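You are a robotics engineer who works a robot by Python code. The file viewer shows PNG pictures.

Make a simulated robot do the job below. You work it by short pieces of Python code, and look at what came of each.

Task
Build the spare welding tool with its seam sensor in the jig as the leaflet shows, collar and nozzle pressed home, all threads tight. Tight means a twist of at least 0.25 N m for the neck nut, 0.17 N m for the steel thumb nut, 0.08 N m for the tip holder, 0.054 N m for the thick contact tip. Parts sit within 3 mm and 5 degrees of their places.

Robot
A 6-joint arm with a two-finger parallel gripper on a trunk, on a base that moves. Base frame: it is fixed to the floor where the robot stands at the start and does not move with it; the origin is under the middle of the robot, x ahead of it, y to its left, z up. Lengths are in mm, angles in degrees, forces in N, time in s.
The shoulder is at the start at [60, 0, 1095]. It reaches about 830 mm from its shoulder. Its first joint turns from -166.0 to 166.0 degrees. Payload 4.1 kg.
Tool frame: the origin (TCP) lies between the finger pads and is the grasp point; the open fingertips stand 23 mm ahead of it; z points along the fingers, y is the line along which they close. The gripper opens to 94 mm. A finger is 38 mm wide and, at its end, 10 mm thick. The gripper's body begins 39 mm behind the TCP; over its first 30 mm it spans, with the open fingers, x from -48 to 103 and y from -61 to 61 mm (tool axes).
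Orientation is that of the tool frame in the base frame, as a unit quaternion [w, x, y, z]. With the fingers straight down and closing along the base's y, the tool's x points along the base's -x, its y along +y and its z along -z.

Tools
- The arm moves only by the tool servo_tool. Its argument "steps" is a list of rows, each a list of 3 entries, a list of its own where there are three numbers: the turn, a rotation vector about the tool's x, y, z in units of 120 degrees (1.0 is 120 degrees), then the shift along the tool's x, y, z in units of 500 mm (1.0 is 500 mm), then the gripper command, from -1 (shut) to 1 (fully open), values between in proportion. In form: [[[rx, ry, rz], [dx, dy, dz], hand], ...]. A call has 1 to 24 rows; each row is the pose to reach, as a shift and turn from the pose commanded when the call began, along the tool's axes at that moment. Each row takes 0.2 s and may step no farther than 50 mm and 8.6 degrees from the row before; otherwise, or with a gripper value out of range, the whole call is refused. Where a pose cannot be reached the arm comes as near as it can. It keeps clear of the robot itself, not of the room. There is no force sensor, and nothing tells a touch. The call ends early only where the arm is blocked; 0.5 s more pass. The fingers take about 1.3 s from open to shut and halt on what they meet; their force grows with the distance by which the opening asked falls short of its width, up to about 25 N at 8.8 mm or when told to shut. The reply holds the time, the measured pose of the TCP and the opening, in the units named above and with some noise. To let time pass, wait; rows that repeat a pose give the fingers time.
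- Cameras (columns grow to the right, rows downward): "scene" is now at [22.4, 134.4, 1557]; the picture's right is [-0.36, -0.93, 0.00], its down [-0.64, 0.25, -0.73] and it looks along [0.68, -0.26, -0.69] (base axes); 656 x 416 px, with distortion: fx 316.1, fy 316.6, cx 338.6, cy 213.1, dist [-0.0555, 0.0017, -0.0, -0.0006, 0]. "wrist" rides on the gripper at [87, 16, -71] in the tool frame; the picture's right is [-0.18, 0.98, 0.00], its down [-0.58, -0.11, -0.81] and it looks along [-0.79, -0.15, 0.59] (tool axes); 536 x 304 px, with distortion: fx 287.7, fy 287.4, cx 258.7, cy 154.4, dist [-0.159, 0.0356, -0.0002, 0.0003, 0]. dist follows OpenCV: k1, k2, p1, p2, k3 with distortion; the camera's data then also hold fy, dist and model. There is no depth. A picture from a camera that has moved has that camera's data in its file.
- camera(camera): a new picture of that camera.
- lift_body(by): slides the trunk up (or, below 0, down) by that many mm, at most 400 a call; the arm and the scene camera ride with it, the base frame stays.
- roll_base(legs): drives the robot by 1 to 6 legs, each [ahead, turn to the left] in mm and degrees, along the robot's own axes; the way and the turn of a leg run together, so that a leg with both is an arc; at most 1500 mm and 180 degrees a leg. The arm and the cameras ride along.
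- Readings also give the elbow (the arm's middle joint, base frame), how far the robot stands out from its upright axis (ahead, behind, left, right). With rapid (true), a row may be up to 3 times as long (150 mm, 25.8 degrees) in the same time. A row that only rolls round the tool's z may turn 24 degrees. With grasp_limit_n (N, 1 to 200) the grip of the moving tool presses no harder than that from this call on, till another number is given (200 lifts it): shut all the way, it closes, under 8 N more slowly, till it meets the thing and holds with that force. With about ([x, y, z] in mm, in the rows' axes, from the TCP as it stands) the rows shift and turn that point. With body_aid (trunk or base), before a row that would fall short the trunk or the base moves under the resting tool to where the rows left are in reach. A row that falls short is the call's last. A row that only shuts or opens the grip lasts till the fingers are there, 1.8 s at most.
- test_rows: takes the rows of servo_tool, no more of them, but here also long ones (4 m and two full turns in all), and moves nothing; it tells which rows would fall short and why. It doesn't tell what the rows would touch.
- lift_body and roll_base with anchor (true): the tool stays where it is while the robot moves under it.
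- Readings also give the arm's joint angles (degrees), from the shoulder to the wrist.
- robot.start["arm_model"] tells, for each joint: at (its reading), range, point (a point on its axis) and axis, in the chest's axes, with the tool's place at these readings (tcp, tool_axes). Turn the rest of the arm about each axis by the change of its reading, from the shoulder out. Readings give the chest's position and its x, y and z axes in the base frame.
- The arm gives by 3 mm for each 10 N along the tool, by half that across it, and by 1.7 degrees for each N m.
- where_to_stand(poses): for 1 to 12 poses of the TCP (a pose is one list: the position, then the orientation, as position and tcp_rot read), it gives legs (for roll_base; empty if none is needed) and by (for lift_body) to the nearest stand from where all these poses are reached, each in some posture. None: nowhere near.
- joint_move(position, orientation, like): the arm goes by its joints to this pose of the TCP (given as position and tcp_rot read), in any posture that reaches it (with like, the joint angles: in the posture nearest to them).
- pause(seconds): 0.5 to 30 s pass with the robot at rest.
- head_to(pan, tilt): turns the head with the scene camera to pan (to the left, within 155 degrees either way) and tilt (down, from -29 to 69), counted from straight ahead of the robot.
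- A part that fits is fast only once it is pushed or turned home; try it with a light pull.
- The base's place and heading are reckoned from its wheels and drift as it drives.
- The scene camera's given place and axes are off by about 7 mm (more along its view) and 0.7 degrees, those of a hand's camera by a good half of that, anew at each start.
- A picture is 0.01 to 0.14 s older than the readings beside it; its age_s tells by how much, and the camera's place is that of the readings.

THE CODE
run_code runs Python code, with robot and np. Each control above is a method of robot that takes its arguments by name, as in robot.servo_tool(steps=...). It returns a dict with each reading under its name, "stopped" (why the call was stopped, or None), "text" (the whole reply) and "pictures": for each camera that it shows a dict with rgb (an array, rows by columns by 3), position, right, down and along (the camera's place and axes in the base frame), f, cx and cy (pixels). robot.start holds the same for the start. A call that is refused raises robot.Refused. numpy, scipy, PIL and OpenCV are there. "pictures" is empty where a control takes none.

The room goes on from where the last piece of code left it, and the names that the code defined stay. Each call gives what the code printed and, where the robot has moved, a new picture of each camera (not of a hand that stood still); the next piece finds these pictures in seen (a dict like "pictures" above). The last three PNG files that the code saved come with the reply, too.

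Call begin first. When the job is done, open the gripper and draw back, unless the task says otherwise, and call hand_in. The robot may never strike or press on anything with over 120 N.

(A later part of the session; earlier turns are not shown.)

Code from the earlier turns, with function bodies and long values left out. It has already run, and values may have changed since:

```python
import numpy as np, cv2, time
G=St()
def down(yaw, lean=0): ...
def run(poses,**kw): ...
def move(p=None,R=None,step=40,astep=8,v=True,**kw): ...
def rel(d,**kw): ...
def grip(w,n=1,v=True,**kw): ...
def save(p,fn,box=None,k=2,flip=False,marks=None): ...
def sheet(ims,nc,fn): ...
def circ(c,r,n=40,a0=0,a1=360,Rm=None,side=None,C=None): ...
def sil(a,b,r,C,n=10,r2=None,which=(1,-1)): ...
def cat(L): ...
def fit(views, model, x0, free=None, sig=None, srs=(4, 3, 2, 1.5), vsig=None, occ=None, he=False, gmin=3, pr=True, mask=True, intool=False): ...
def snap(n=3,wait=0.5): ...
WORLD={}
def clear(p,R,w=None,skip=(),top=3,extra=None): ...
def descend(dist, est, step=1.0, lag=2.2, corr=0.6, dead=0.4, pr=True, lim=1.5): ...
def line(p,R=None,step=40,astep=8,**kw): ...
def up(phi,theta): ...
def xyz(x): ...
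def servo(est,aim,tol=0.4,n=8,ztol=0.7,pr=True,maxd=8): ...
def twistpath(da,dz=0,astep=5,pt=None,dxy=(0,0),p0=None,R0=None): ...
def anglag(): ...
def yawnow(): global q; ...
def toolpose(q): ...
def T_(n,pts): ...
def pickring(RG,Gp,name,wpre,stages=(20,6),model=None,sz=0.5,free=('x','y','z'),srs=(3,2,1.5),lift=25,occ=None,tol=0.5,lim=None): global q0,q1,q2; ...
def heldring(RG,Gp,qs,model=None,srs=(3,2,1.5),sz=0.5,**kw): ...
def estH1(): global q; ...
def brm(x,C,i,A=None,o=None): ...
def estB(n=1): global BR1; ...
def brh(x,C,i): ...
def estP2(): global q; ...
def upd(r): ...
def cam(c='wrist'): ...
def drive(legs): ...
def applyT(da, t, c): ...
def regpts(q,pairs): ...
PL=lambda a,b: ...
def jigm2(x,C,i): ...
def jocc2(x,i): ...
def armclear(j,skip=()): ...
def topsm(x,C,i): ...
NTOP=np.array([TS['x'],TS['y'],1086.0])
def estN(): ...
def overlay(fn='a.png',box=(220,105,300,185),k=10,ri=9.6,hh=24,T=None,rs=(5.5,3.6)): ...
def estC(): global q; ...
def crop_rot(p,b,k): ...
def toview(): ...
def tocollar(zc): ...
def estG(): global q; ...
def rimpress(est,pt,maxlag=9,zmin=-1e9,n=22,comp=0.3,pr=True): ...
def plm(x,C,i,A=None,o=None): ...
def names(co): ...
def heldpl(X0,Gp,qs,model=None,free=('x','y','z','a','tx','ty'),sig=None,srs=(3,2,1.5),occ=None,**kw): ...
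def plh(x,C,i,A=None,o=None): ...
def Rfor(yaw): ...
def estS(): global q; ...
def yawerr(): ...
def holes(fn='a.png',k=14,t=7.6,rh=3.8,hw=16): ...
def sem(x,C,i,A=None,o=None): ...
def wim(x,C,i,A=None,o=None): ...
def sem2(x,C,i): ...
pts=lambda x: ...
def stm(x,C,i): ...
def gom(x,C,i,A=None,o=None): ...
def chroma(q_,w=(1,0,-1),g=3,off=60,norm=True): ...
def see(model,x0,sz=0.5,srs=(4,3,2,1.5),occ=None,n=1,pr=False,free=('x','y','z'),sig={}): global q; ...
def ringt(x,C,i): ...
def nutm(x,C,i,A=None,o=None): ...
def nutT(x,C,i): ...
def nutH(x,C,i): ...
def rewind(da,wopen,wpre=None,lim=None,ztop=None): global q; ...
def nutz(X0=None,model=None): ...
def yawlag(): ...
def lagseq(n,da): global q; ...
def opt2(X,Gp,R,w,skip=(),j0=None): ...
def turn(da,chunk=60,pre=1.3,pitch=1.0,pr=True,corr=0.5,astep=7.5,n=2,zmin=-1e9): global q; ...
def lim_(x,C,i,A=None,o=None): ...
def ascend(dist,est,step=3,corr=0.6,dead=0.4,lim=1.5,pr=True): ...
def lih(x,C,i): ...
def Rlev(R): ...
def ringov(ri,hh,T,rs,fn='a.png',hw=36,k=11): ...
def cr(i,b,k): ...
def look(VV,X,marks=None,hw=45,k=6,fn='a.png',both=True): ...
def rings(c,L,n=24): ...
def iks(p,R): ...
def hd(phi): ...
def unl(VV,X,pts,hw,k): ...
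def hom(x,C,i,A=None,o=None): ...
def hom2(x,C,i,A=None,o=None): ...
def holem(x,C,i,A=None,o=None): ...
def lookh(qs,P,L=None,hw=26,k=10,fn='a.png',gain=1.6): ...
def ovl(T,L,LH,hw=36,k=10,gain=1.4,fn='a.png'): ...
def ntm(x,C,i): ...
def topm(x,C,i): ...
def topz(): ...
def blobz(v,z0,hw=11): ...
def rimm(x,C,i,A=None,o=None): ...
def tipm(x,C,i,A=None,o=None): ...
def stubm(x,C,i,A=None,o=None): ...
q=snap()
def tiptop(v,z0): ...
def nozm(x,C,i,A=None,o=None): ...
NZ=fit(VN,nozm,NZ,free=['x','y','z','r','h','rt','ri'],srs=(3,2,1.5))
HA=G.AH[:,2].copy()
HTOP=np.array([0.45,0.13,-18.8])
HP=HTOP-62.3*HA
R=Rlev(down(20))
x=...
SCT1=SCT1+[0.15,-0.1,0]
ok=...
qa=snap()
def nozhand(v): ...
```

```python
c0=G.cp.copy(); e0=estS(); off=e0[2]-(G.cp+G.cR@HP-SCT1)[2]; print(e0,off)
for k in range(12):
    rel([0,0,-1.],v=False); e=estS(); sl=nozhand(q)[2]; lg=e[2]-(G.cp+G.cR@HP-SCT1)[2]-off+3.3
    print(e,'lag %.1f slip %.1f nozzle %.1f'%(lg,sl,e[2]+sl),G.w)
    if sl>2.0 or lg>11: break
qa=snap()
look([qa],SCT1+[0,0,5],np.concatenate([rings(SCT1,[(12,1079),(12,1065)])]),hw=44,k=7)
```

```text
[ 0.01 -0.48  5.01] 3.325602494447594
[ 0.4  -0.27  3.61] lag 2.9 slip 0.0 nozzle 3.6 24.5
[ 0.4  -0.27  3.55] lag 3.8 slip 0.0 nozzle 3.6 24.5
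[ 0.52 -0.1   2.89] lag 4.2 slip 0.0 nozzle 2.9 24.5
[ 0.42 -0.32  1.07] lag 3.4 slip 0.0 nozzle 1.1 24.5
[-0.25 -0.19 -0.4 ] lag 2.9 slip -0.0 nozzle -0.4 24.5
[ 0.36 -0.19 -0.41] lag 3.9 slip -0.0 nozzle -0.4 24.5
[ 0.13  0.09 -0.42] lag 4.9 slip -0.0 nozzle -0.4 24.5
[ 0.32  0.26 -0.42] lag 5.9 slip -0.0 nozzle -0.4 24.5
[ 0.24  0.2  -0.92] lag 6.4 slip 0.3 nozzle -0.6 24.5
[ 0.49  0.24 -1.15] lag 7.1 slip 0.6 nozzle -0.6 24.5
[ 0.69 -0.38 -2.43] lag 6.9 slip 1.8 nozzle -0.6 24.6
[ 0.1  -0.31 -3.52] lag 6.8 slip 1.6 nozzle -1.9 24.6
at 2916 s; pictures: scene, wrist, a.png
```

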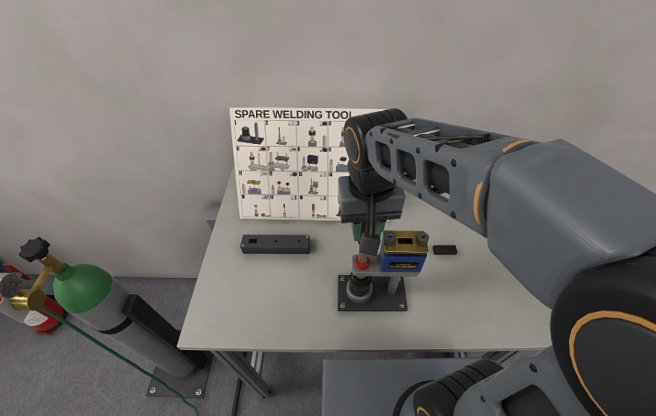

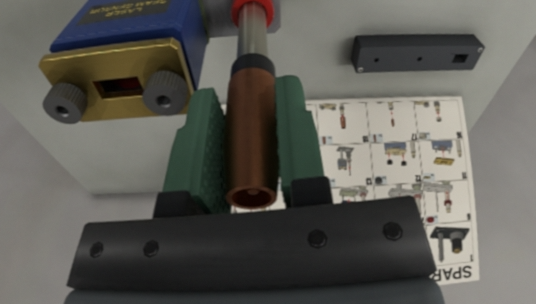

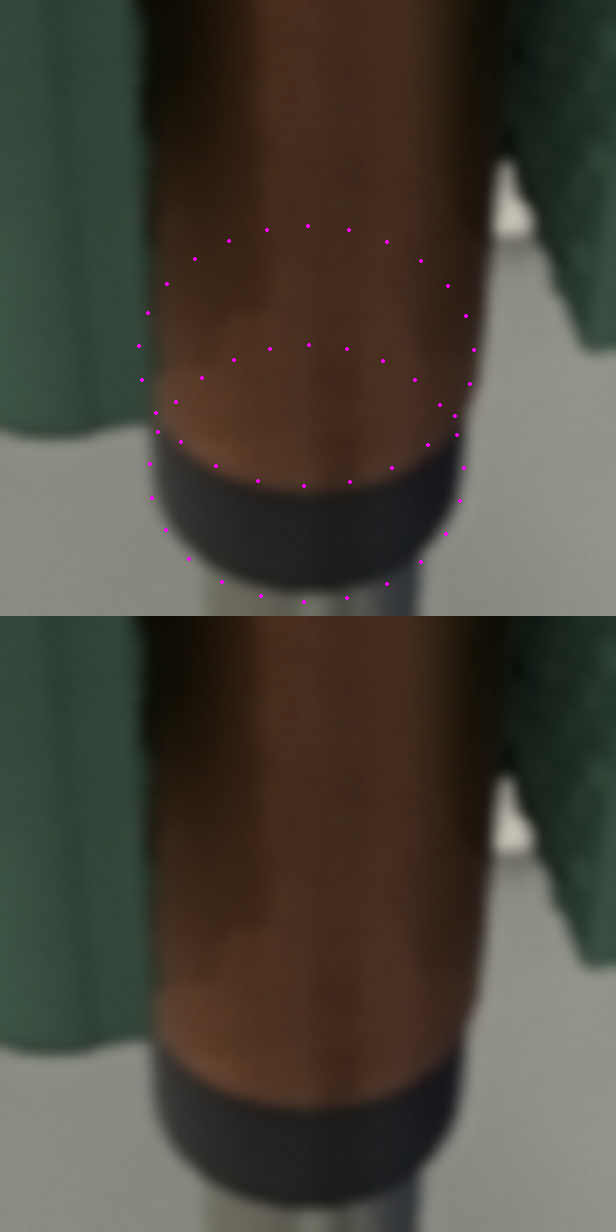

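```python
rel([0,0,6.5],step=2,v=False); print(estS())
grip(38,v=False)
def noztop(v,z0=1141):
    x=fit([v],nozm,dict(NZ,x=SCT1[0],y=SCT1[1],z=z0,bot=0),free=['x','y','z'],sig=dict(x=.3,y=.3),srs=(3,2,1.5),pr=False); return xyz(x)
rel([0,0,25],step=8,v=False); qa=snap(); print(noztop(qa))
WORLD['nozzle']=('c',NTOP[0],NTOP[1],12.3,1079,1141.2)
FT=np.array([0,0,22.6])
move(np.array([SCT1[0],SCT1[1],1141+8])-down(20)@FT,down(20),step=8,v=False); qb=snap(); print(noztop(qb))
grip(7,v=False)
def estF():
    global q
    q=snap(1,wait=0.5); return q['P']+q['Rt']@FT-np.array([SCT1[0],SCT1[1],1141.])
servo(estF,[0,0,3],tol=0.7,pr=False,n=3); print(estF())
rimpress(estF,FT,maxlag=12.5,zmin=-3.5,n=19,comp=0)
print(estF())
```

```text
[ 0.04 -0.75 -3.27]
[ 536.99  -38.12 1141.32]
[ 536.96  -38.04 1140.77]
[-0.05 -0.12  2.71]
[1.19 0.01 1.65] lag -0.1 w 7.4
[ 0.61 -0.09  0.56] lag -0.1 w 7.4
[0.67 1.15 0.57] lag 0.9 w 7.2
[1.32 1.17 0.22] lag 1.5 w 7.2
[0.98 1.38 0.19] lag 2.5 w 7.2
[0.36 0.82 0.17] lag 3.5 w 7.2
[0.36 0.81 0.17] lag 4.5 w 7.2
[0.73 1.34 0.2 ] lag 5.5 w 7.2
[0.95 1.04 0.21] lag 6.5 w 7.2
[0.95 1.04 0.2 ] lag 7.5 w 7.2
[ 0.87  1.   -0.19] lag 8.1 w 7.2
[0.78 1.67 0.21] lag 9.5 w 7.2
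[1.06 1.14 0.27] lag 10.6 w 7.2
[ 0.86  1.24 -0.12] lag 11.2 w 7.2
[ 1.08  0.95 -0.1 ] lag 12.2 w 7.2
[ 1.42  1.17 -0.07] lag 13.2 w 7.2
[1.56 0.31 4.57]
at 2943 s; pictures: scene, wrist
```

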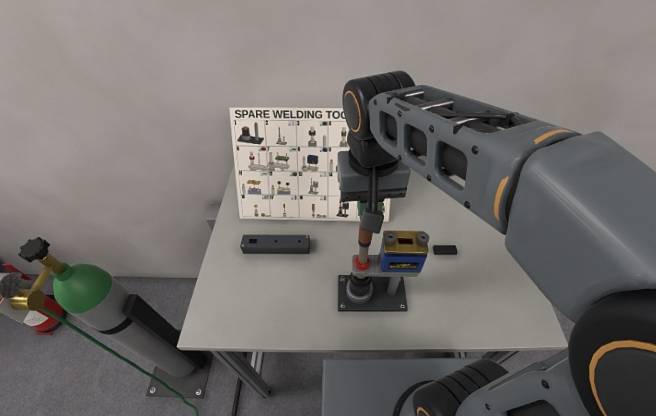

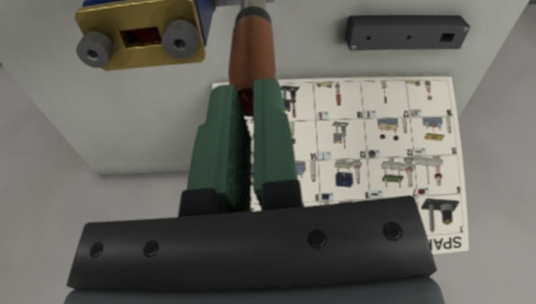

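```python
rel([0,0,5],v=False); grip(38,v=False); qa=snap(); za=noztop(qa); print('before',za)
HP=np.array([0,0.1,-12.]); SCT1=np.array([537.0,-38.1,1141.])
move(SCT1+[0,0,3]-G.cR@HP,step=8,v=False); servo(estS,[0,0,0],tol=0.5,pr=False,n=5); qb=snap(); print('at grip',noztop(qb))
grip(28,v=False); grip(0,grasp_limit_n=4)
for k in range(4):
    rel([0,0,1.5],v=False); e=estS(); print(e,G.w,noztop(q))
grip(38,v=False,grasp_limit_n=200)
move(np.array([SCT1[0],SCT1[1],1141+10])-down(20)@FT,step=8,v=False); qc=snap(); print('after',noztop(qc))
look([qa,qb,qc],[537,-38.1,1105],rings(SCT1,[(9.4,1141),(12.2,1079),(12,1065)]),hw=75,k=4)
```

```text
before [ 536.94  -38.29 1140.85]
at grip [ 536.94  -37.97 1141.55]
grip p [ 536.75  -37.7  1129.3 ] yaw 19.8 w 25.1 e [ 0.54  1.   -0.25] ea [-0.02  0.11 -0.16] j [-22.6  -8.8 122.7   0.1  66.   16.2]
[-0.05  0.06  0.14] 25.2 [ 536.96  -38.09 1141.3 ]
[0.04 0.   0.3 ] 25.1 [ 536.95  -38.19 1140.85]
[-0.24 -0.08  2.91] 25.1 [ 536.91  -38.25 1141.22]
[0.14 0.08 4.11] 25.1 [ 537.    -38.11 1140.8 ]
after [ 536.96  -38.14 1140.81]
at 2957 s; pictures: scene, wrist, a.png
```

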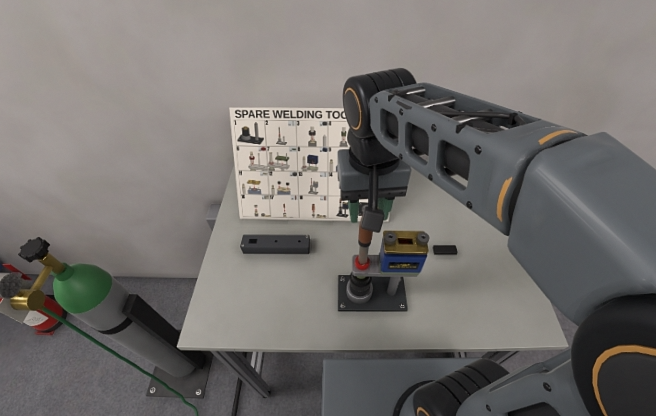

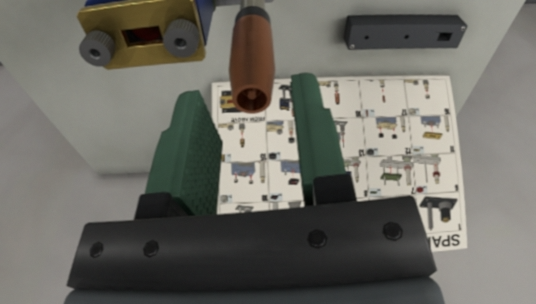

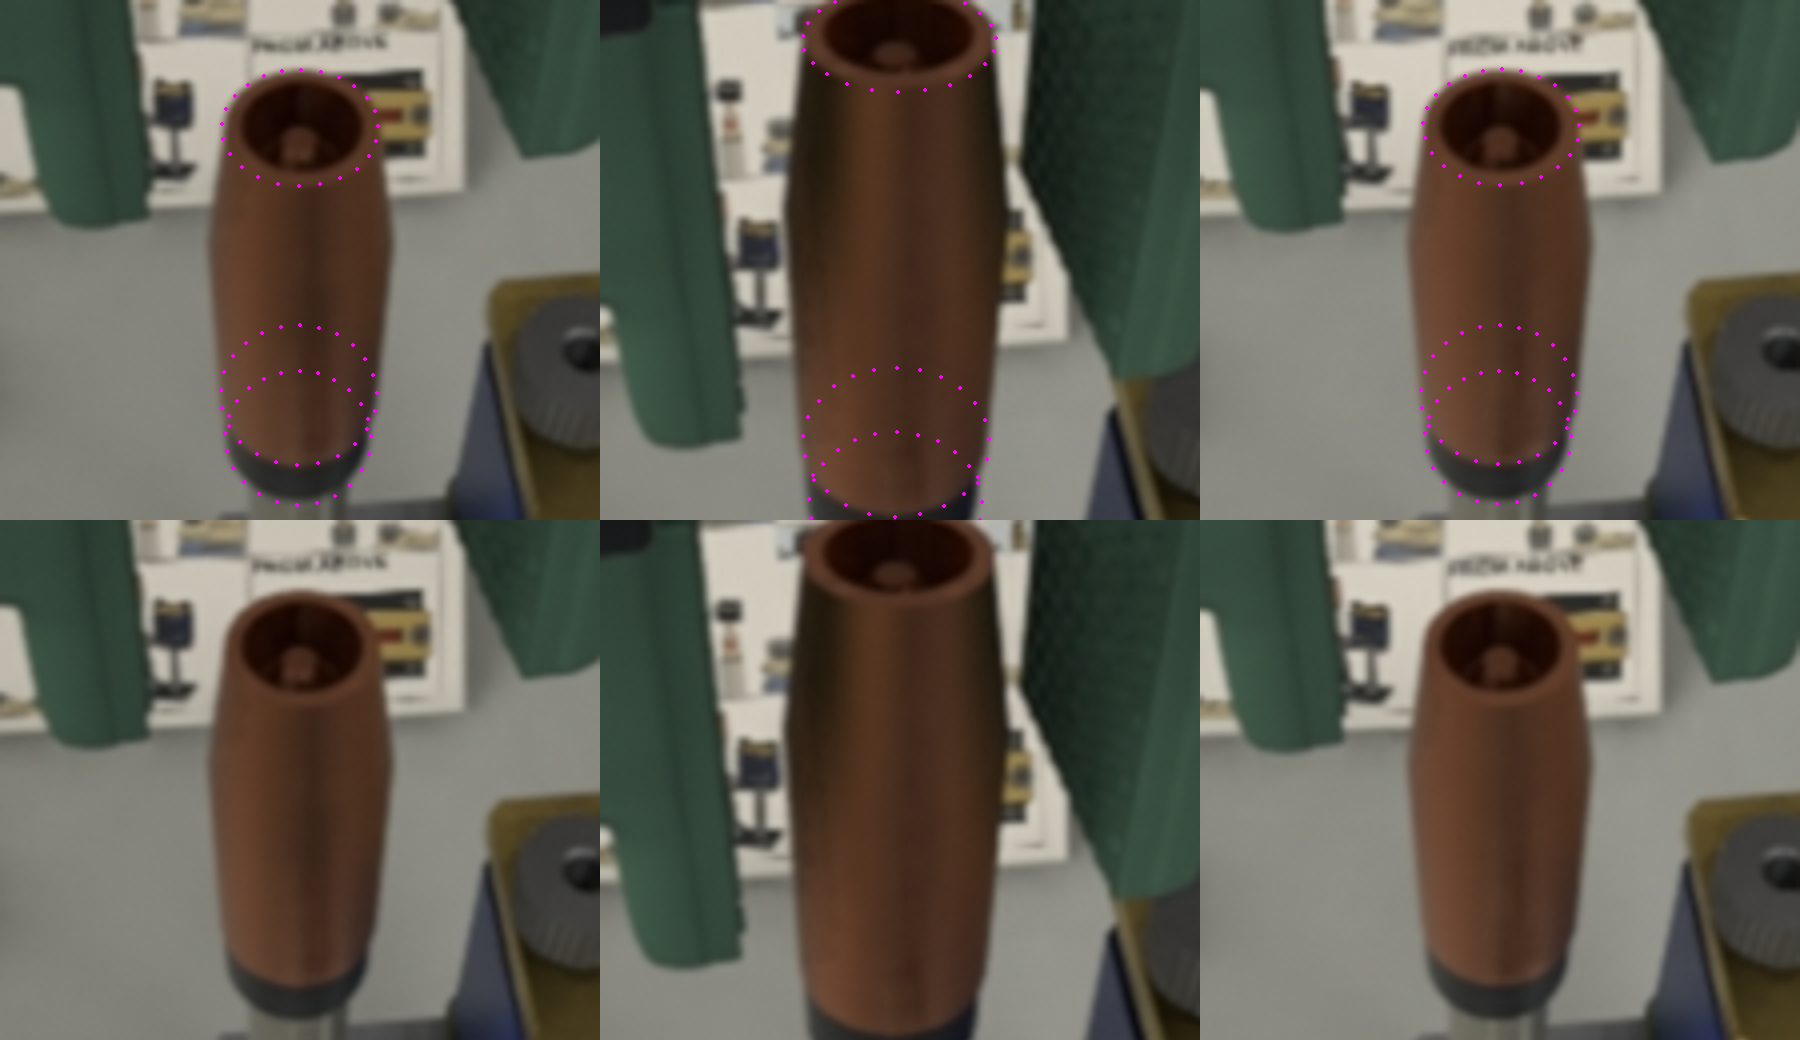

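```python
line(G.cp+[0,0,50],step=25,minc=3)
VF=[]
line([560,-95,1215],up(103,35),step=40,minc=8); VF.append(snap())
line([640,-50,1180],down(150),step=40,minc=8) if False else None
line([680,-110,1190],up(190,40),step=40,minc=8)
line([640,-70,1090],up(190,72),step=30,minc=15); VF.append(snap()); print(G.j)
line([680,-110,1200],up(190,40),step=40,minc=15)
line([620,-300,1200],up(170,10),step=40,minc=15)
sc=cam('scene')
sheet([save(v,None,None,k=2,flip=True) for v in VF],1,'a.png')
save(sc,'b.png',(300,180,480,330),k=6)
```

```text
Traceback (most recent call last):
  File "code278", line 6, in <module>
    line([680,-110,1190],up(190,40),step=40,minc=8)
    ~~~~^^^^^^^^^^^^^^^^^^^^^^^^^^^^^^^^^^^^^^^^^^^
Unsafe: ((66.1, 'nozzle', 0), (150.7, 'nozzle/arm'), array([ -1.04,  29.2 ,  71.05,   3.38, 119.62,   5.18]), np.float64(-4.6), np.float64(7.4))
at 2961 s; pictures: scene, wrist
```

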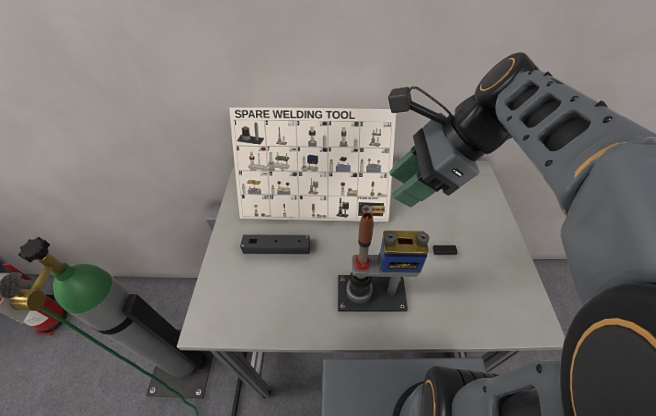

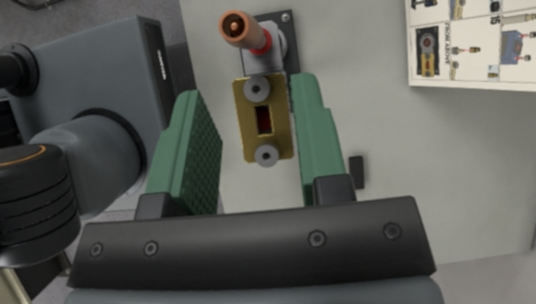

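```python
line([640,-130,1215],down(300),step=40,minc=15)
for p_,yw in [([640,-110,1090],-170+20)]:
    print(iks(np.array(p_,float),down(yw)),clear(np.array(p_,float),down(yw),38))
line([650,-130,1215],down(240),step=40,minc=15); print(G.j)
```

```text
[array([ -4.,   4., 115.,  -0.,  60., 168.])] [(32.8, 'gold'), (36.0, 'sensor'), (41.7, 'filt')]
[ -0.5   0.3   0.   98.6   0.4  81.2 134.2]
at 2964 s; pictures: scene, wrist
```

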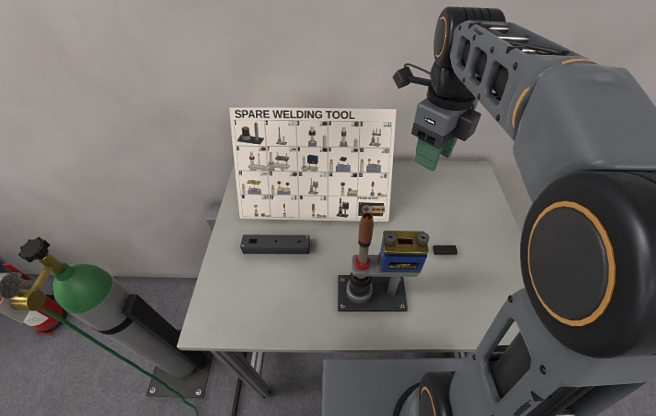

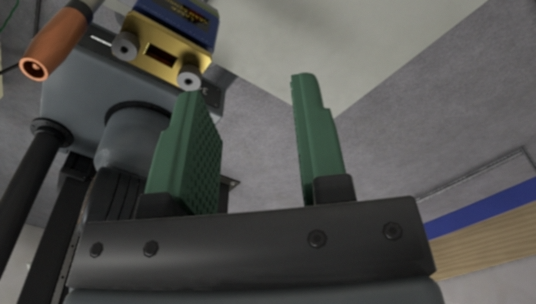

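```python
run(twistpath(290,0,astep=20,pt=np.zeros(3))); print(G.j)
line([660,-65,1190],down(178),step=40,minc=15)
grip(94,v=False)
line([660,-65,1100],down(178),step=30,minc=15); v1=snap()
line([660,-65,1010],down(178),step=30,minc=15); v2=snap()
line([660,-65,1215],down(178),step=40,minc=15)
line([620,-300,1220],down(60),step=40,minc=15); print(G.j)
sc=cam('scene')
sheet([save(v,None,None,k=2,flip=True) for v in (v1,v2)],1,'a.png')
save(sc,'b.png',(300,180,480,330),k=6)
```

```text
[  -0.6    0.2    0.    98.8    0.2   81.2 -156.2]
[ 27.1  -5.6   0.  104.3   0.6  81.5 -73.7]
at 2979 s; pictures: scene, wrist, a.png, b.png
```

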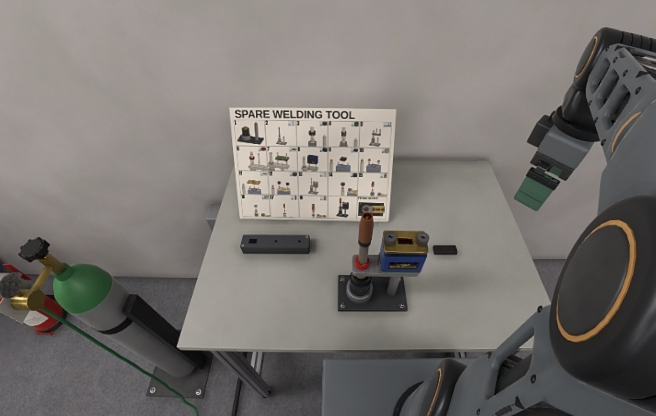

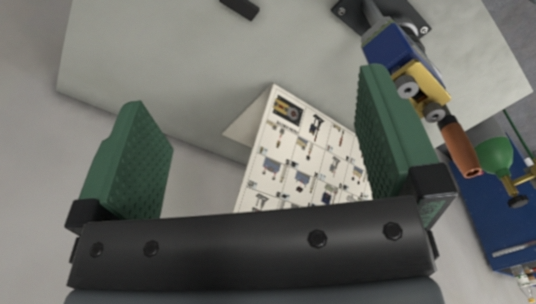

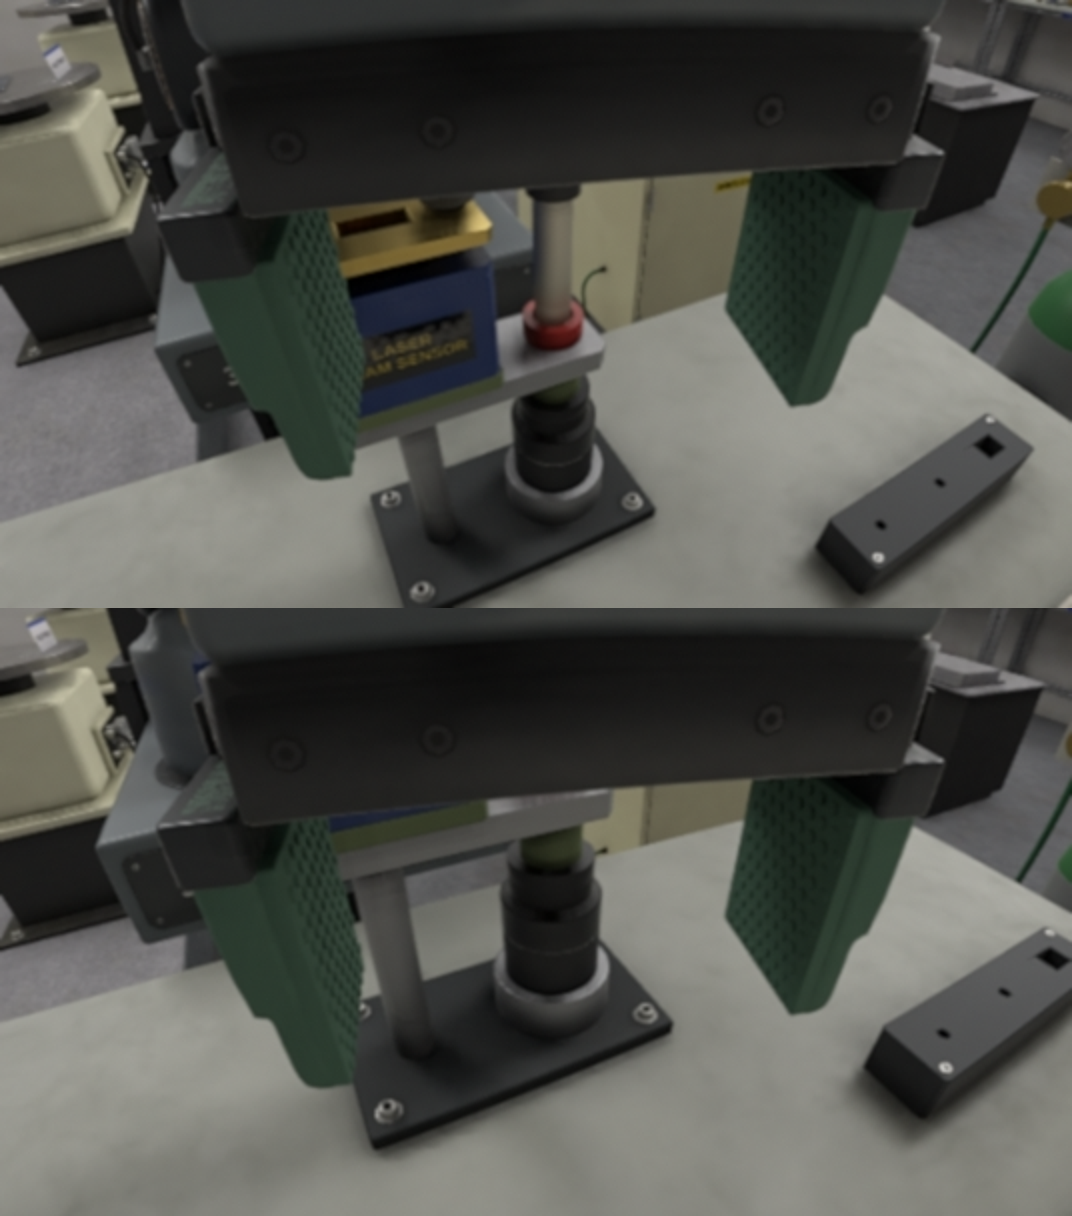

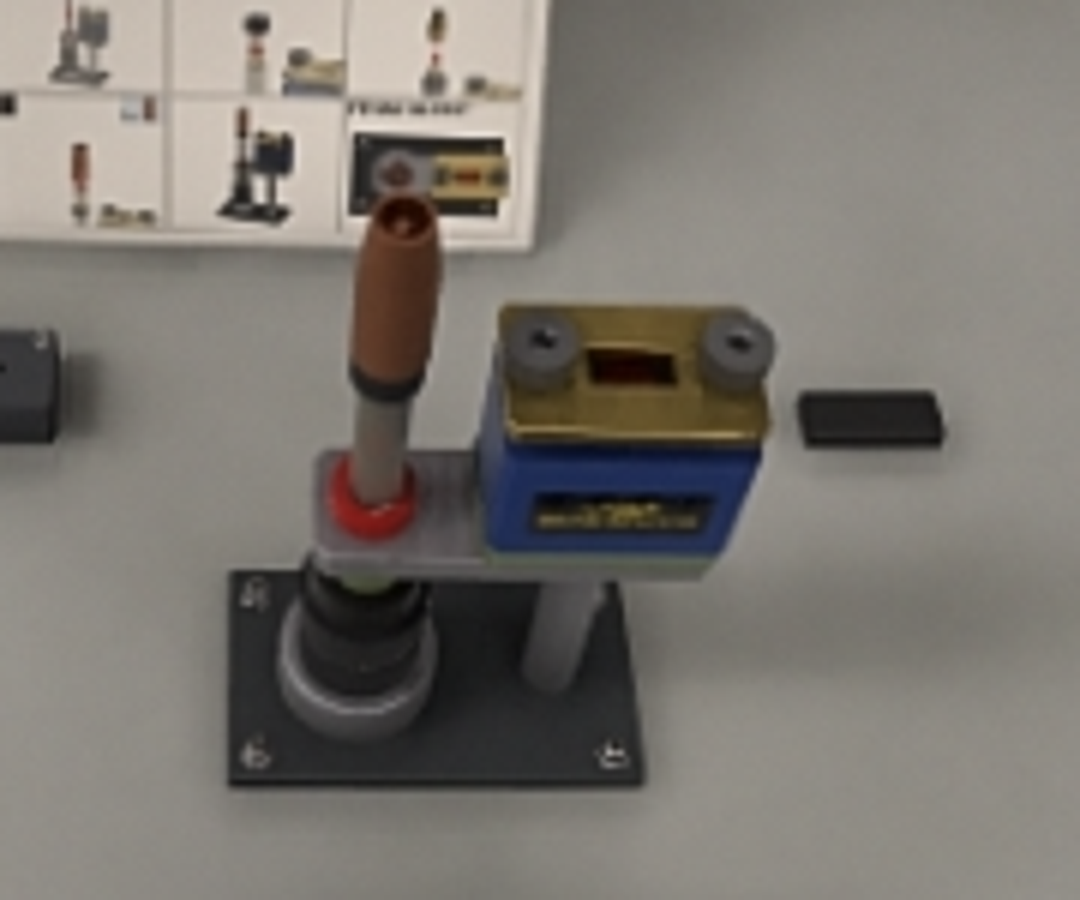

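Request:
hand_in()

```text
Handed in.
```

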